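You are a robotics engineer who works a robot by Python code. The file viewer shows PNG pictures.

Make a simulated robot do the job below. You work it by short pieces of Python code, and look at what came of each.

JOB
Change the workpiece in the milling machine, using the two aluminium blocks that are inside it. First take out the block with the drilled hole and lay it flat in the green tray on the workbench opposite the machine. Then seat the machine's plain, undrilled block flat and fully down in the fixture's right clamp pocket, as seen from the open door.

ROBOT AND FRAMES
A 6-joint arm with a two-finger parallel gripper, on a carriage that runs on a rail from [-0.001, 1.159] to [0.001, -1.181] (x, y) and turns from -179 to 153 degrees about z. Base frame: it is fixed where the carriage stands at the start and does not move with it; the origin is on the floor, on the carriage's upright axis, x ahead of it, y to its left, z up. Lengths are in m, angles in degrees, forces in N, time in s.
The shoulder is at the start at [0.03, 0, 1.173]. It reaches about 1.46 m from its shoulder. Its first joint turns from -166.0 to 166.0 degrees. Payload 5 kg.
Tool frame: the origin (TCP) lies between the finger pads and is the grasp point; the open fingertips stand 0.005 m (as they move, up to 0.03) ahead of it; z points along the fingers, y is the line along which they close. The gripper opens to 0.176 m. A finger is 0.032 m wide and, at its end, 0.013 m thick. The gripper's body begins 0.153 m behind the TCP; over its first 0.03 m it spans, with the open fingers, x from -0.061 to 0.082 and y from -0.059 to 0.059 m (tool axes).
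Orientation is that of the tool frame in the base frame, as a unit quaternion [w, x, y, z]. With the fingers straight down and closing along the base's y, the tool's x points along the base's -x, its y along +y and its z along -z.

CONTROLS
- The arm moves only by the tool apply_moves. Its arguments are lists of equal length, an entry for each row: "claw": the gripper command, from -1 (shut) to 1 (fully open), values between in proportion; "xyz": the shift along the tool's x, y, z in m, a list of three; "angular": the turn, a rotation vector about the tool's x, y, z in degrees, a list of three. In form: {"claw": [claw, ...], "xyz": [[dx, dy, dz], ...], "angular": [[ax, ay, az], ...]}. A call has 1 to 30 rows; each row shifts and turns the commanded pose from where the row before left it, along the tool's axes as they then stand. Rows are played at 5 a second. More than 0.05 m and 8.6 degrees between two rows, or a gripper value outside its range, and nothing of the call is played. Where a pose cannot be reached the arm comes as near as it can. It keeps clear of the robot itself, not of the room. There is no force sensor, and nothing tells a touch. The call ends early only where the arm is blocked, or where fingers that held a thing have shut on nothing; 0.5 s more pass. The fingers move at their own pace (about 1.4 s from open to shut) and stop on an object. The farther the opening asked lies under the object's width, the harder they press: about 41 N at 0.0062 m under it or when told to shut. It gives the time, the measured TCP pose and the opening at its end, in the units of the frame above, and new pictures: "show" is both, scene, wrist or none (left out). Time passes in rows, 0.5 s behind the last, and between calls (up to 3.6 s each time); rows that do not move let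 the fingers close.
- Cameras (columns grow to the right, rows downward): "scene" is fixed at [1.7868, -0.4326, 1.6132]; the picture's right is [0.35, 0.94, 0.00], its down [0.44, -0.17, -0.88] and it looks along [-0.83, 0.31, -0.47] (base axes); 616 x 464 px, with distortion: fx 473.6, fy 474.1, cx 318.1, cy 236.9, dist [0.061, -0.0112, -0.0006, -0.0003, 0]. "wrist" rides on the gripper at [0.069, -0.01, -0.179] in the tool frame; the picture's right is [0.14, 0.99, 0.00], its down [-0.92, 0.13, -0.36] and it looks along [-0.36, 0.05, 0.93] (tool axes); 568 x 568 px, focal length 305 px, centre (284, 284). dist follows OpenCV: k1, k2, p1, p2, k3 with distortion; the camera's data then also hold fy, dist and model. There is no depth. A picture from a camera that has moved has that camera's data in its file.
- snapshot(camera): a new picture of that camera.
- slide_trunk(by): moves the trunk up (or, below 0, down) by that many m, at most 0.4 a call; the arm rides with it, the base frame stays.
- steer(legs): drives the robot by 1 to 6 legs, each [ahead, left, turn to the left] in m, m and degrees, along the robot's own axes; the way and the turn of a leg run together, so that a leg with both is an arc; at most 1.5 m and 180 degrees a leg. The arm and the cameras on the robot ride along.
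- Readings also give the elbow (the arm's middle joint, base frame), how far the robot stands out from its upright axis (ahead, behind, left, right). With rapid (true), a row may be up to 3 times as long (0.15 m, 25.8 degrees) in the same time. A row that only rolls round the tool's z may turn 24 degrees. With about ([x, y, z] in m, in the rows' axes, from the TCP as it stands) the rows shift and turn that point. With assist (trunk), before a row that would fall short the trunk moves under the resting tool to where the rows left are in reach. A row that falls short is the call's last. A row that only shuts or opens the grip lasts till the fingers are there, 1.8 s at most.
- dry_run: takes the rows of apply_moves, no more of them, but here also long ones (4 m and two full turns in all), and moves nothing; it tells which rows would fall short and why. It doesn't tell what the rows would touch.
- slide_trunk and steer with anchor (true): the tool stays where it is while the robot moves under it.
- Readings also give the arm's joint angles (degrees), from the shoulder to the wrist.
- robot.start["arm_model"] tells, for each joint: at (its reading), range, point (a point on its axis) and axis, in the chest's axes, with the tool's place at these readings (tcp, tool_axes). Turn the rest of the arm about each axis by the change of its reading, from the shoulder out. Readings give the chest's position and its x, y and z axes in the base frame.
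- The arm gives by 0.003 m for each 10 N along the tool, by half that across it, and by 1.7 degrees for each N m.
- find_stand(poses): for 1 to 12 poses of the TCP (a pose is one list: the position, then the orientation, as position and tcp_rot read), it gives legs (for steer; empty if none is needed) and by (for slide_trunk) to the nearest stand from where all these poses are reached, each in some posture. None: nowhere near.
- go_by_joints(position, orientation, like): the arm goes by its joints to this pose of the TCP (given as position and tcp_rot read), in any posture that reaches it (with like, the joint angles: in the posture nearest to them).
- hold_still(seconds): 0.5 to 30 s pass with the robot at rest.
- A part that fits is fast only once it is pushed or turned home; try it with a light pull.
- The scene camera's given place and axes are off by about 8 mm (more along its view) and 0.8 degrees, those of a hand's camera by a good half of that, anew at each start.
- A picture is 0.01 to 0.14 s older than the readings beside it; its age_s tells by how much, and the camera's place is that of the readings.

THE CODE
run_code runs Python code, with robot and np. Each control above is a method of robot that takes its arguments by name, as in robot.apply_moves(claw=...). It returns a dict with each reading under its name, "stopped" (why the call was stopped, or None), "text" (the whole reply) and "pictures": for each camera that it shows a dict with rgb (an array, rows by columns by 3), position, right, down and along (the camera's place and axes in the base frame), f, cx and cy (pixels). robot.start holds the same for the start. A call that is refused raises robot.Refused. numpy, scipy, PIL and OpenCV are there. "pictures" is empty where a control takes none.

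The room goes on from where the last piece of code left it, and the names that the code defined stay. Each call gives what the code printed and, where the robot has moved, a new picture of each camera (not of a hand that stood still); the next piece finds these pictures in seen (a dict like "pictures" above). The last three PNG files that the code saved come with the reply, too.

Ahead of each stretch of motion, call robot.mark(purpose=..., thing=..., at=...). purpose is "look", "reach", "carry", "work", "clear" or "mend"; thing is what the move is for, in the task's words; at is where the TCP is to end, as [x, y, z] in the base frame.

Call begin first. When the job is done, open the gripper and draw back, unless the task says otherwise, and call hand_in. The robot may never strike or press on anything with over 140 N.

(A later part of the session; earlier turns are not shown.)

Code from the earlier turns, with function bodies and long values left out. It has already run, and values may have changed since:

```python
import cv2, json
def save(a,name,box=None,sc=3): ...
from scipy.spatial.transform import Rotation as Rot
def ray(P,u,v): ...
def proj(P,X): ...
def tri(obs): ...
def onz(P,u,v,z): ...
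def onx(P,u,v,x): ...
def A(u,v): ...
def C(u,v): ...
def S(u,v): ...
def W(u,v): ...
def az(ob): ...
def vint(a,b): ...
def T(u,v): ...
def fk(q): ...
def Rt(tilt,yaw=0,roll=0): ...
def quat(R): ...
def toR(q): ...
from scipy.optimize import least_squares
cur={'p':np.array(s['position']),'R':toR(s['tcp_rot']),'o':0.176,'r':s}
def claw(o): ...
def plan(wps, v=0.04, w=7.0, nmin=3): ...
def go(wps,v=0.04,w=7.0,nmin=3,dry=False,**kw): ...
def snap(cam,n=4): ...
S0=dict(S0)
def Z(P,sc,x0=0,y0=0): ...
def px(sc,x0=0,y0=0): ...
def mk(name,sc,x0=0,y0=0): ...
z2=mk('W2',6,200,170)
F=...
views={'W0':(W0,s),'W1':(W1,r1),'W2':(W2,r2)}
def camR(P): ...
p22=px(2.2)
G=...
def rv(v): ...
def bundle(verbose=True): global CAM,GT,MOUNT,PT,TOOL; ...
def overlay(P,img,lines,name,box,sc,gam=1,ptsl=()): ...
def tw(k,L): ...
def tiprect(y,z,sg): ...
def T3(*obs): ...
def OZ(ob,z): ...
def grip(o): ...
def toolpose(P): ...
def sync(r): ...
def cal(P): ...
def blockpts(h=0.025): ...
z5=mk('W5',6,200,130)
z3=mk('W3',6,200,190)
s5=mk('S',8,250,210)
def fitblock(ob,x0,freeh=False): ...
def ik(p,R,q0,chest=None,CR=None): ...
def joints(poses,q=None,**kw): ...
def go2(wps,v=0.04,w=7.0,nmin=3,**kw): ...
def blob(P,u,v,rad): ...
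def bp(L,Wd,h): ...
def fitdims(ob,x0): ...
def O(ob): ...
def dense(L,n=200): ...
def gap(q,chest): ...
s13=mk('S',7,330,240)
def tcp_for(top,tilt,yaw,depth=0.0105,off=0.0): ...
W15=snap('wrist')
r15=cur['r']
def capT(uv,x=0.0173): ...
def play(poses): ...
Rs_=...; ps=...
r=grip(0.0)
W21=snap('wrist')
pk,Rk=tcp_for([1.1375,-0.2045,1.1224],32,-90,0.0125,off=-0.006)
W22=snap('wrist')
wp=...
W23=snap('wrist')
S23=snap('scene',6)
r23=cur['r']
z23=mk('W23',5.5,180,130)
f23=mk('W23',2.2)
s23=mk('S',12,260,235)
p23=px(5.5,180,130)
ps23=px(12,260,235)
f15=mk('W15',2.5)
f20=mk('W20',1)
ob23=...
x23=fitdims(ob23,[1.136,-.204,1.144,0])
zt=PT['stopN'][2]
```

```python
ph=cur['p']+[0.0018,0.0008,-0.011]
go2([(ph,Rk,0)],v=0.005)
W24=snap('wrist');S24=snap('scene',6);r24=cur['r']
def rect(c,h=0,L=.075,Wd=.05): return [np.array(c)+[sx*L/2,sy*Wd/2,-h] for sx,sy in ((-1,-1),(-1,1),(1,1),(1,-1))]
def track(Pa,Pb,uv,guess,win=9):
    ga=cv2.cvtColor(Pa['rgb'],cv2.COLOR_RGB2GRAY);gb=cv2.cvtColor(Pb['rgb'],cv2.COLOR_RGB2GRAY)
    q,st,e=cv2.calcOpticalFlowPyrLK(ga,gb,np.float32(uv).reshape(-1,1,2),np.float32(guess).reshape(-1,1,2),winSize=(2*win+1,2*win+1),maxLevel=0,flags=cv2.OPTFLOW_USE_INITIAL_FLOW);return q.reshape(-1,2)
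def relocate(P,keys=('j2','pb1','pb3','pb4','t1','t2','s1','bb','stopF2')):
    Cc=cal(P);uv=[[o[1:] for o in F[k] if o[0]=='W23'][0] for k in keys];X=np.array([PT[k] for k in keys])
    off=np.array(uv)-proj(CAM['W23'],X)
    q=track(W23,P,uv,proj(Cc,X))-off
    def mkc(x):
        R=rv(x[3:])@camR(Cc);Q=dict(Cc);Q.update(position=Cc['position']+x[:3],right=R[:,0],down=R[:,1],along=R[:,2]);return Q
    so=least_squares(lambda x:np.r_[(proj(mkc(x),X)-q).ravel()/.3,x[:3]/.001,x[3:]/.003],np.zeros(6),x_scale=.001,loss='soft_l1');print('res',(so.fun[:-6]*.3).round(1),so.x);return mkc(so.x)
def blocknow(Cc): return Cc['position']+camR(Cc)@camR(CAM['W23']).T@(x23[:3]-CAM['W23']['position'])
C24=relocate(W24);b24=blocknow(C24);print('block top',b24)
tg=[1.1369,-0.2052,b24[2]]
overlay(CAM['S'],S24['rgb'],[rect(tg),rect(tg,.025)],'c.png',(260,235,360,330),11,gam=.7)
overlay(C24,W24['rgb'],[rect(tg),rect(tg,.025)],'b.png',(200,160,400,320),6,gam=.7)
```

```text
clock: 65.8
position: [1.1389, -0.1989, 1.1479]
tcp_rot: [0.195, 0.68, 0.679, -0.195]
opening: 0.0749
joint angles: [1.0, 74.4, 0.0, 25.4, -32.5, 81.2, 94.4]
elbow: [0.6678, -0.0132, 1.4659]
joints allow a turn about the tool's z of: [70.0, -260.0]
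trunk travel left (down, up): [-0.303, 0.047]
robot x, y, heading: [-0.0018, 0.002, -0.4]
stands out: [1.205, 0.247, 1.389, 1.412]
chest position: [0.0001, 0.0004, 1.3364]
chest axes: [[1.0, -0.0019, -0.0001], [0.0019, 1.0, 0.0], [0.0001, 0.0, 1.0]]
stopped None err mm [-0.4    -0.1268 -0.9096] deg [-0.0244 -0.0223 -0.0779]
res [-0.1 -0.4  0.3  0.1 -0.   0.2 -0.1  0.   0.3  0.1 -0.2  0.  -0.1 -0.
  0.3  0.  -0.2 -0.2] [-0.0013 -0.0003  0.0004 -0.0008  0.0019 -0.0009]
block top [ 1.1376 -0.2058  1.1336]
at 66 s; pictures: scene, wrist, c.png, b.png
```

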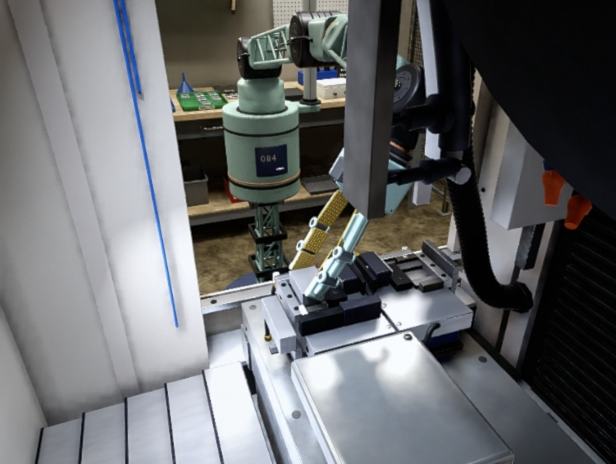

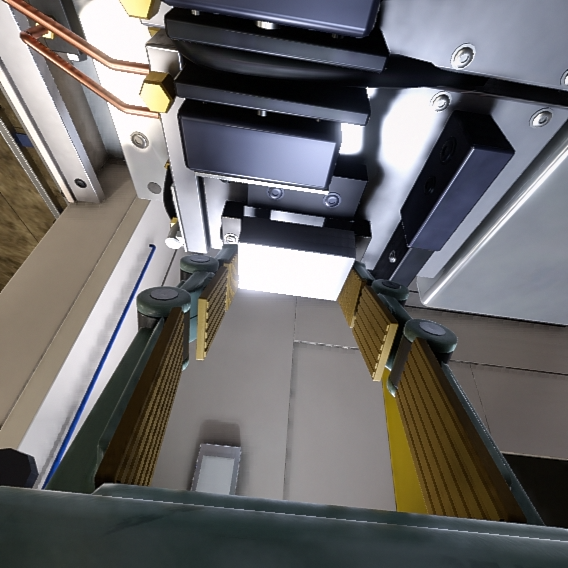

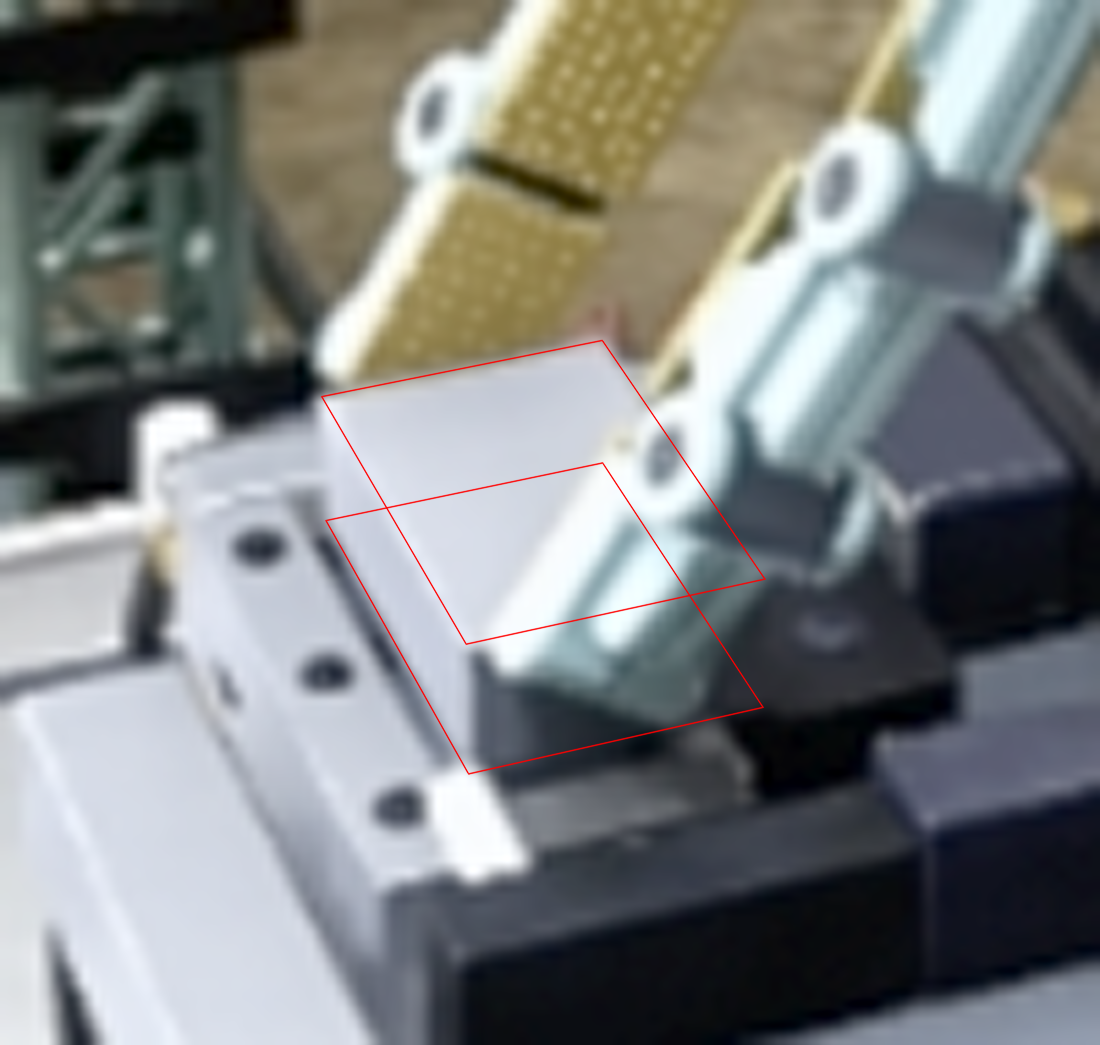

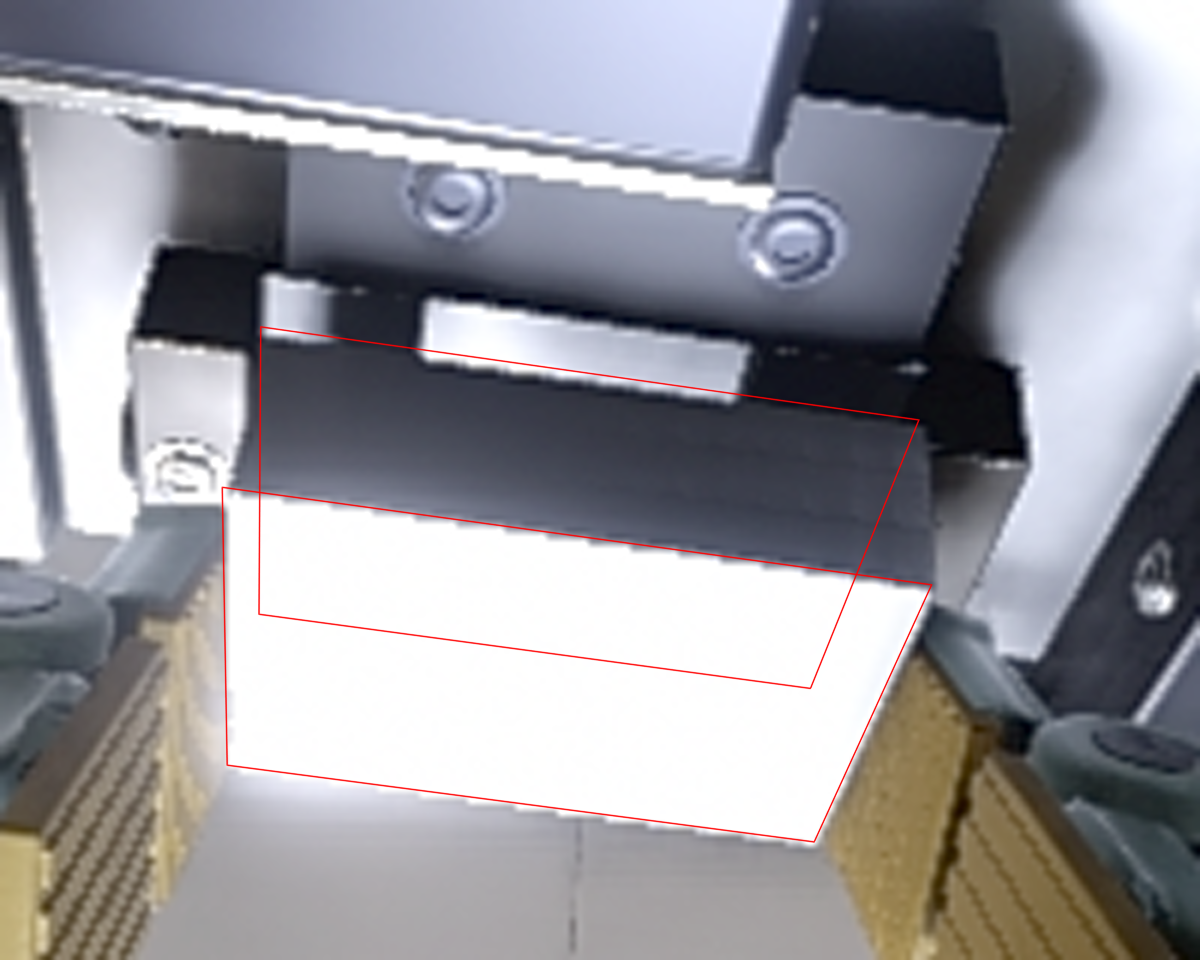

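```python
pe=cur['p']+[-0.0006,0.0005,-0.0142]
robot.mark(purpose='carry',thing='plain, undrilled block',at=pe.tolist())
go2([(pe,Rk,0)],v=0.004)
W25=snap('wrist');S25=snap('scene',6);r25=cur['r']
C25=relocate(W25);b25=blocknow(C25);print('block top',b25)
tg=[1.1369,-0.2052,1.1215]
overlay(CAM['S'],S25['rgb'],[rect(tg)],'c.png',(260,235,360,330),11,gam=.7)
overlay(C25,W25['rgb'],[rect(tg)],'b.png',(200,160,400,320),6,gam=.7)
```

```text
clock: 67.1
position: [1.1377, -0.1981, 1.1353]
tcp_rot: [0.194, 0.68, 0.679, -0.196]
opening: 0.0749
joint angles: [1.0, 74.7, 0.0, 26.2, -32.5, 80.3, 94.9]
elbow: [0.6674, -0.0144, 1.4664]
joints allow a turn about the tool's z of: [70.0, -260.0]
trunk travel left (down, up): [-0.303, 0.047]
robot x, y, heading: [-0.0018, 0.0021, -0.4]
stands out: [1.205, 0.247, 1.389, 1.412]
chest position: [-0.0, 0.0005, 1.3365]
chest axes: [[1.0, -0.0018, 0.0], [0.0018, 1.0, 0.0], [0.0, 0.0, 1.0]]
stopped None err mm [-1.      0.1732  0.6904] deg [-0.0244  0.1335 -0.1226]
res [-0.1 -0.6  0.4  0.1  0.1  0.1 -0.3  0.1  0.4  0.1 -0.   0.1 -0.2  0.
  0.2  0.1 -0.5 -3.9] [-0.0003 -0.0001 -0.0014 -0.0002 -0.0004  0.0015]
block top [ 1.1373 -0.2046  1.1216]
at 67 s; pictures: scene, wrist, c.png, b.png
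```

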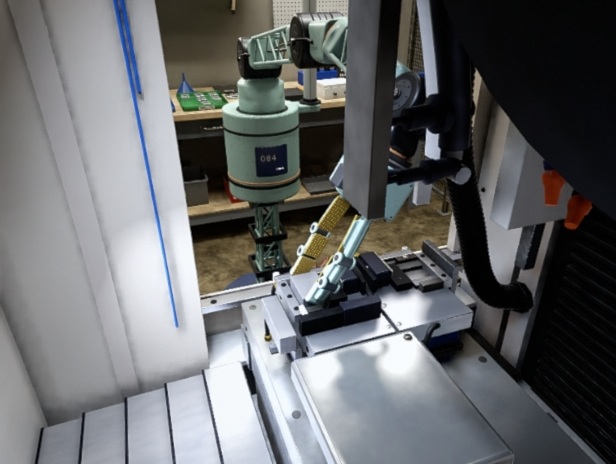

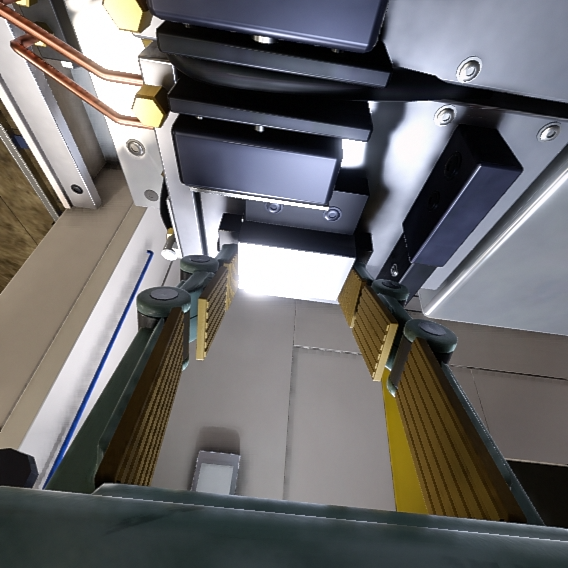

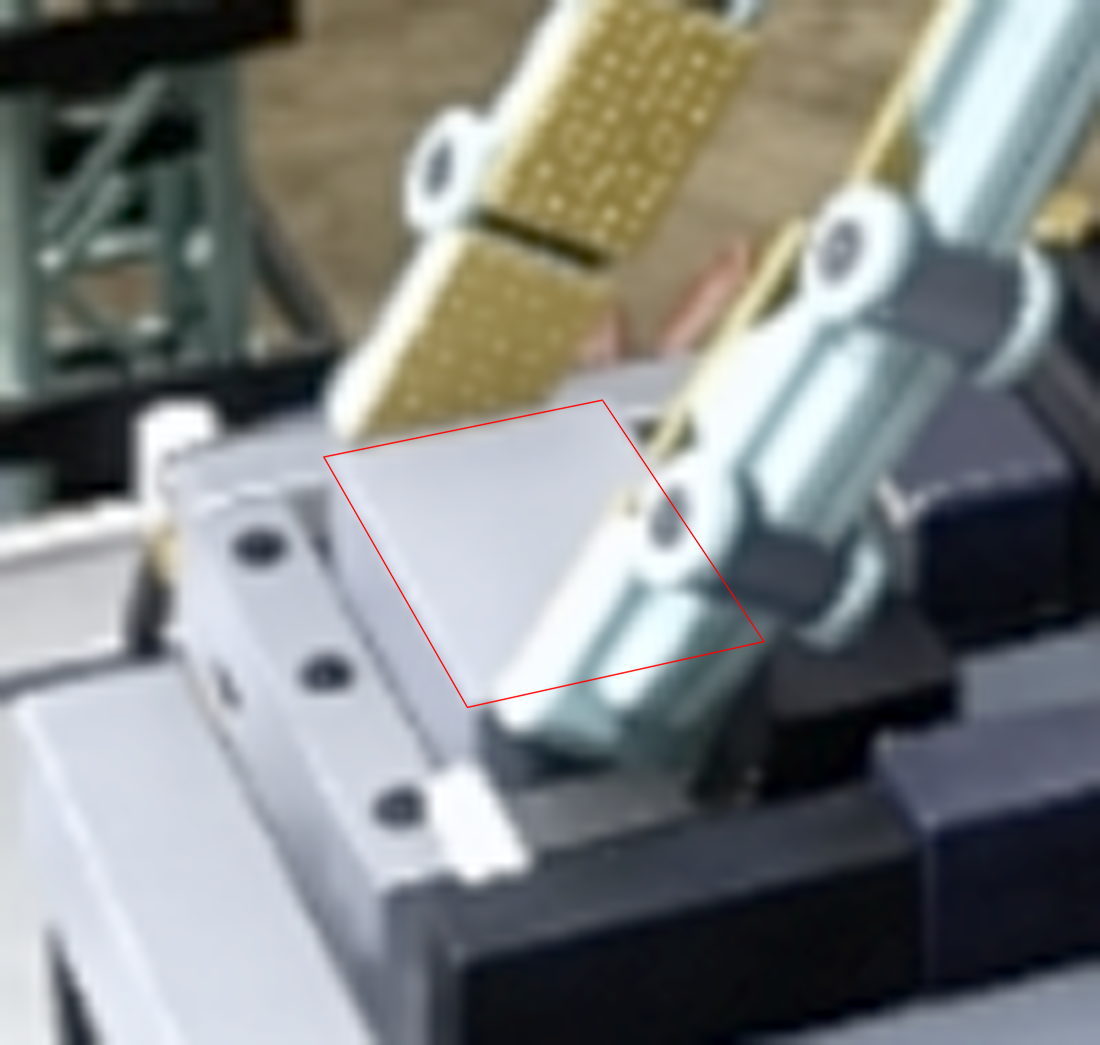

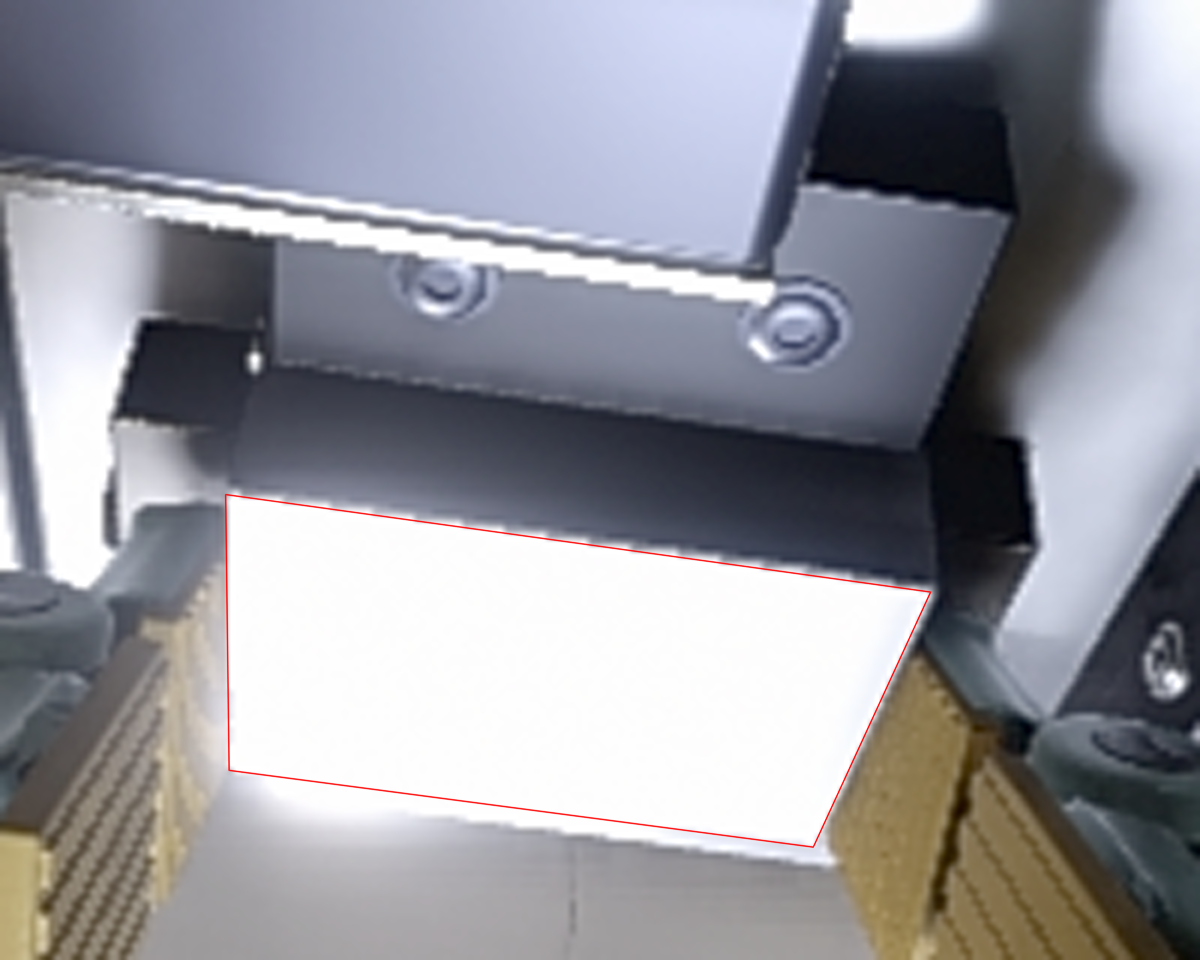

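```python
robot.mark(purpose='clear',thing='plain, undrilled block',at=[0.82,-0.2,1.22])
play([(pe+[0,0,0.0012],Rk,0.086),(pe+[0,0,0.002],Rk,0.086),(pe+[0,0,0.002],Rk,0.086),(pe+[0,0,0.008],Rk,0.086),(pe+[0,0,0.022],Rk,0.088),(pe+[-0.008,0,0.042],Rk,0.1),(pe+[-0.028,-0.002,0.058],Rk,0.1),(pe+[-0.045,-0.004,0.064],Rk,0.1),(pe+[-0.05,-0.004,0.065],Rk,0.1)])
W26=snap('wrist');S26=snap('scene',6);r26=cur['r']
save(np.hstack([S0['rgb'][255:330,265:345],S26['rgb'][255:330,265:345]]),'c.png',None,9)
overlay(cal(W26),W26['rgb'],[rect(tg)],'b.png',(240,100,460,300),5,gam=.8)
```

```text
clock: 69.4
position: [1.089, -0.2031, 1.2007]
tcp_rot: [0.196, 0.68, 0.679, -0.196]
opening: 0.1001
joint angles: [1.2, 62.9, 0.0, 46.1, -33.8, 73.2, 99.3]
elbow: [0.6281, -0.0127, 1.5908]
joints allow a turn about the tool's z of: [70.0, -270.0]
trunk travel left (down, up): [-0.303, 0.047]
robot x, y, heading: [-0.0018, 0.0021, -0.4]
stands out: [1.169, 0.247, 1.389, 1.412]
chest position: [0.0001, 0.0004, 1.3364]
chest axes: [[1.0, -0.0019, -0.0001], [0.0019, 1.0, 0.0001], [0.0001, -0.0001, 1.0]]
stopped None err mm [ 0.3    -0.8268  1.0904] deg [-0.1801 -0.0223 -0.0779]
at 69 s; pictures: scene, wrist, c.png, b.png
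```

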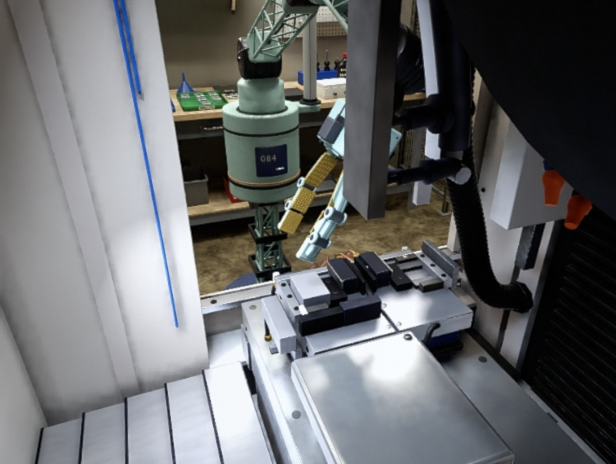

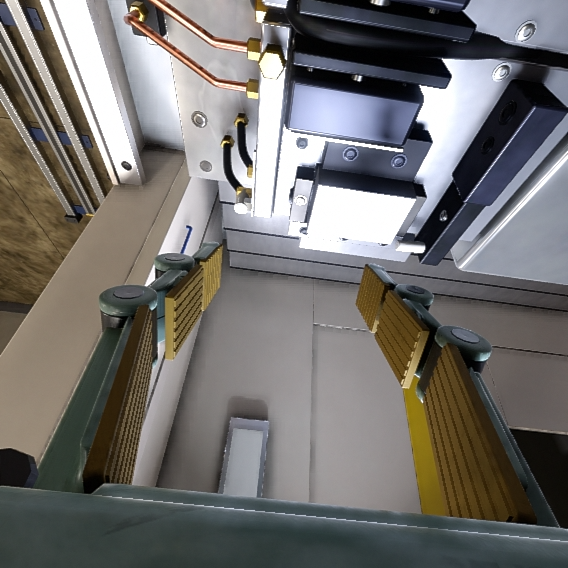

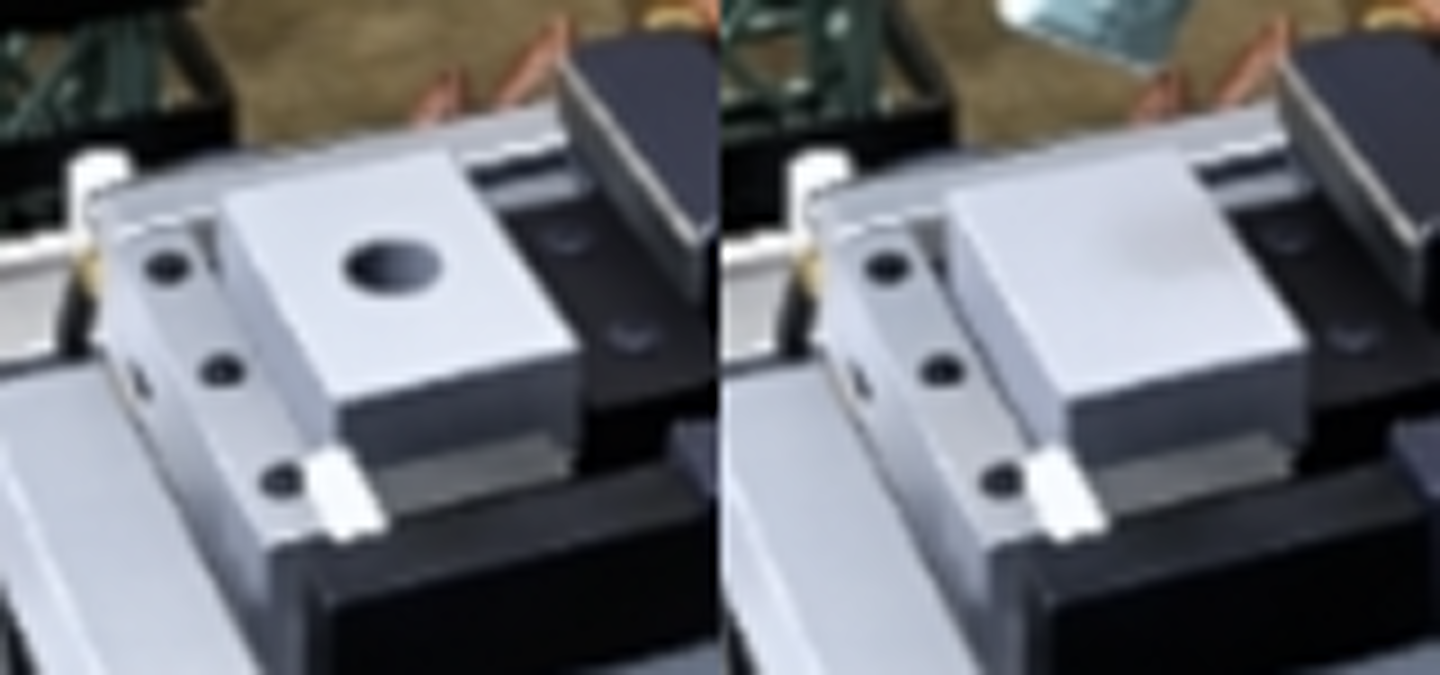

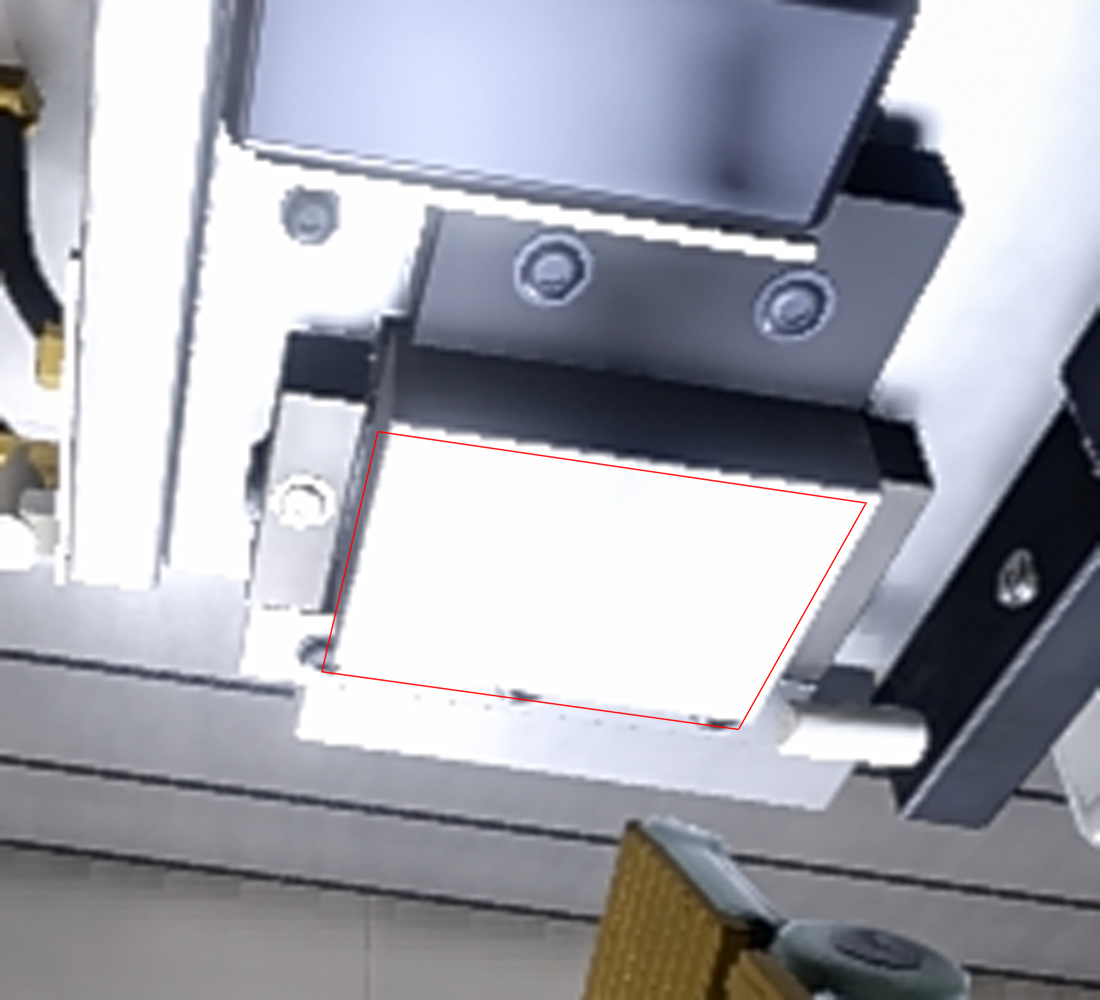

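```python
r=robot.slide_trunk(by=-0.15,anchor=True);print(r['stopped'],r['position'],r['elbow']);sync(r)
wp=[([0.82,-0.2,1.22],Rt(36,-50),0.12)]
_=joints(go(wp,dry=True))
go2(wp)
S27=snap('scene',6)
save(np.hstack([S0['rgb'][70:120,165:245],S27['rgb'][70:120,165:245]]),'a.png',None,9)
save(np.hstack([S0['rgb'][255:330,265:345],S27['rgb'][255:330,265:345]]),'c.png',None,9)
```

```text
None [1.0875, -0.2018, 1.1994] [0.6163, -0.0135, 1.468]
sync [ 1.0878 -0.2024  1.2006] [-90.1122 -32.1582   0.0692]
8 rows every row is in reach
[ 1.075 -0.202  1.202] [  1.  57.   0.  41. -33.  81.  92.] 0.0
[ 1.044 -0.202  1.204] [  1.  50.   0.  55. -34.  73.  92.] 0.0
[ 0.999 -0.202  1.207] [  1.  43.   0.  70. -37.  62.  92.] 0.0
[ 0.954 -0.201  1.21 ] [  2.  37.   0.  82. -40.  54.  91.] 0.0
[ 0.909 -0.201  1.214] [  2.  32.   0.  93. -44.  46.  89.] 0.0
[ 0.863 -0.2    1.217] [  3.  27.   0. 102. -48.  39.  88.] 0.0
[ 0.833 -0.2    1.219] [  4.  24.   0. 108. -51.  34.  87.] 0.0
[ 0.82 -0.2   1.22] [  4.  22.   0. 110. -52.  32.  87.] 0.0
clock: 74.7
position: [0.8215, -0.1981, 1.2202]
tcp_rot: [0.281, 0.402, 0.862, -0.128]
opening: 0.1197
joint angles: [4.2, 22.0, 0.0, 109.9, -52.0, 31.9, 87.1]
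elbow: [0.3165, -0.0216, 1.7715]
joints allow a turn about the tool's z of: [80.0, -260.0]
trunk travel left (down, up): [-0.153, 0.197]
robot x, y, heading: [-0.0019, 0.0021, -0.4]
stands out: [0.894, 0.247, 1.389, 1.412]
chest position: [-0.001, 0.0007, 1.186]
chest axes: [[1.0, -0.0018, 0.0], [0.0018, 1.0, 0.0], [0.0, 0.0, 1.0]]
stopped None err mm [1.5 1.9 0.2] deg [ 0.2162 -0.2114  0.0931]
at 75 s; pictures: scene, wrist, a.png, c.png
```

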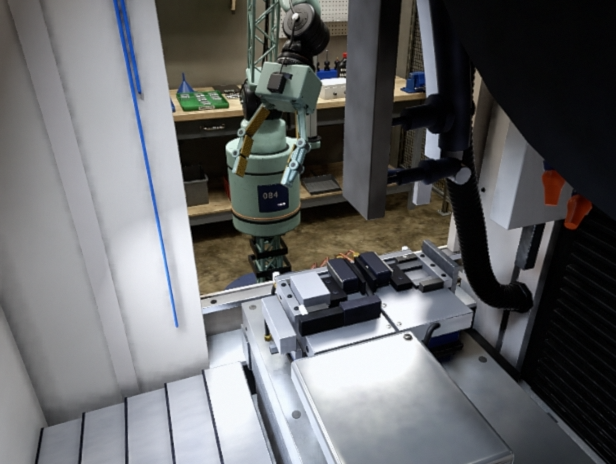

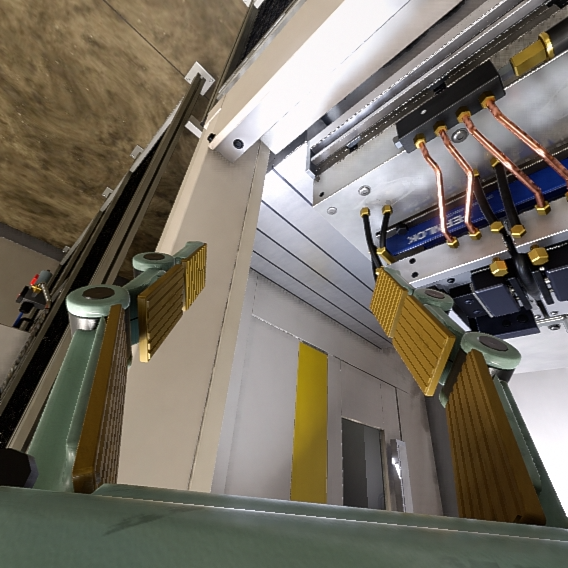

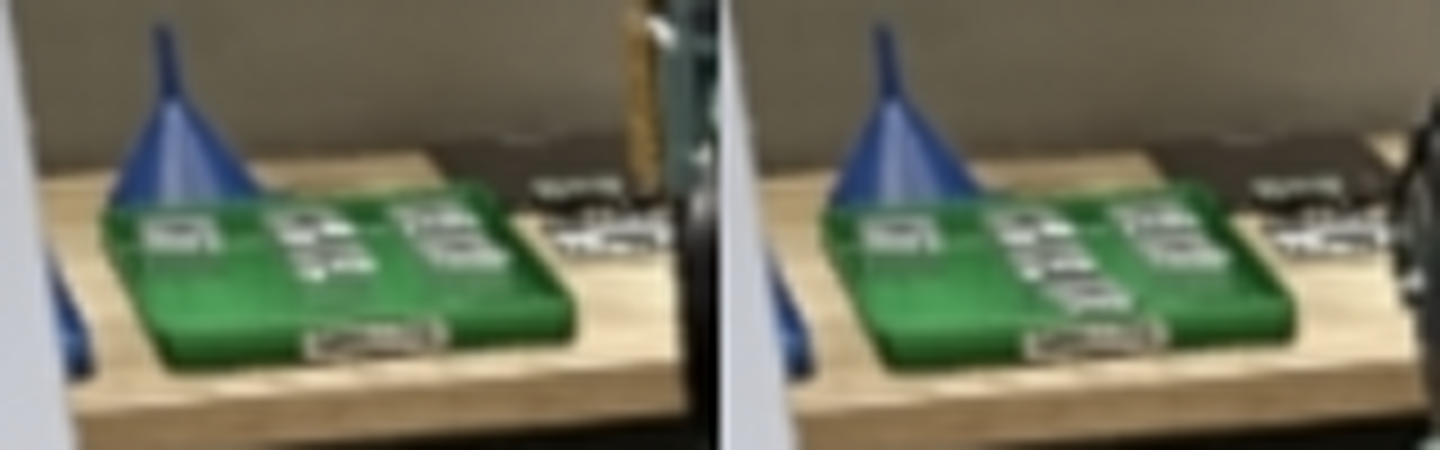

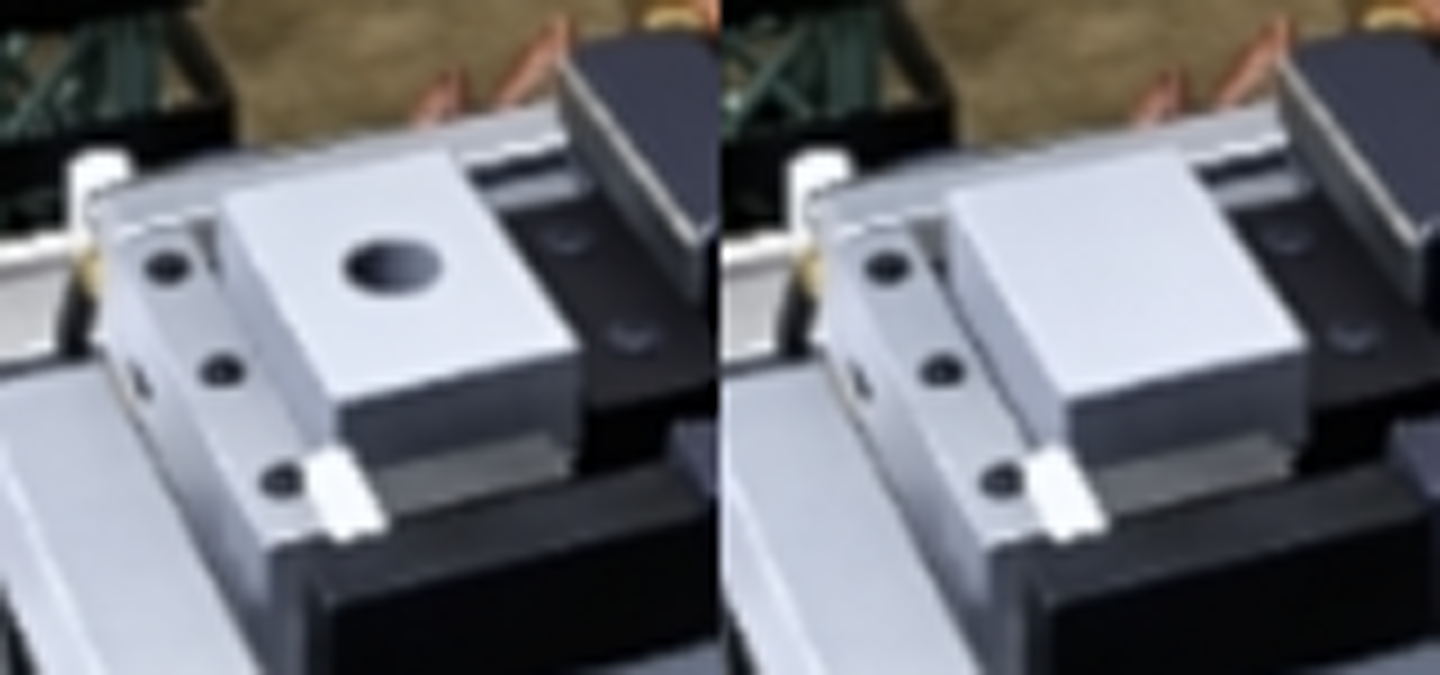

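Request:
hand_in()

```text
Handed in.
```

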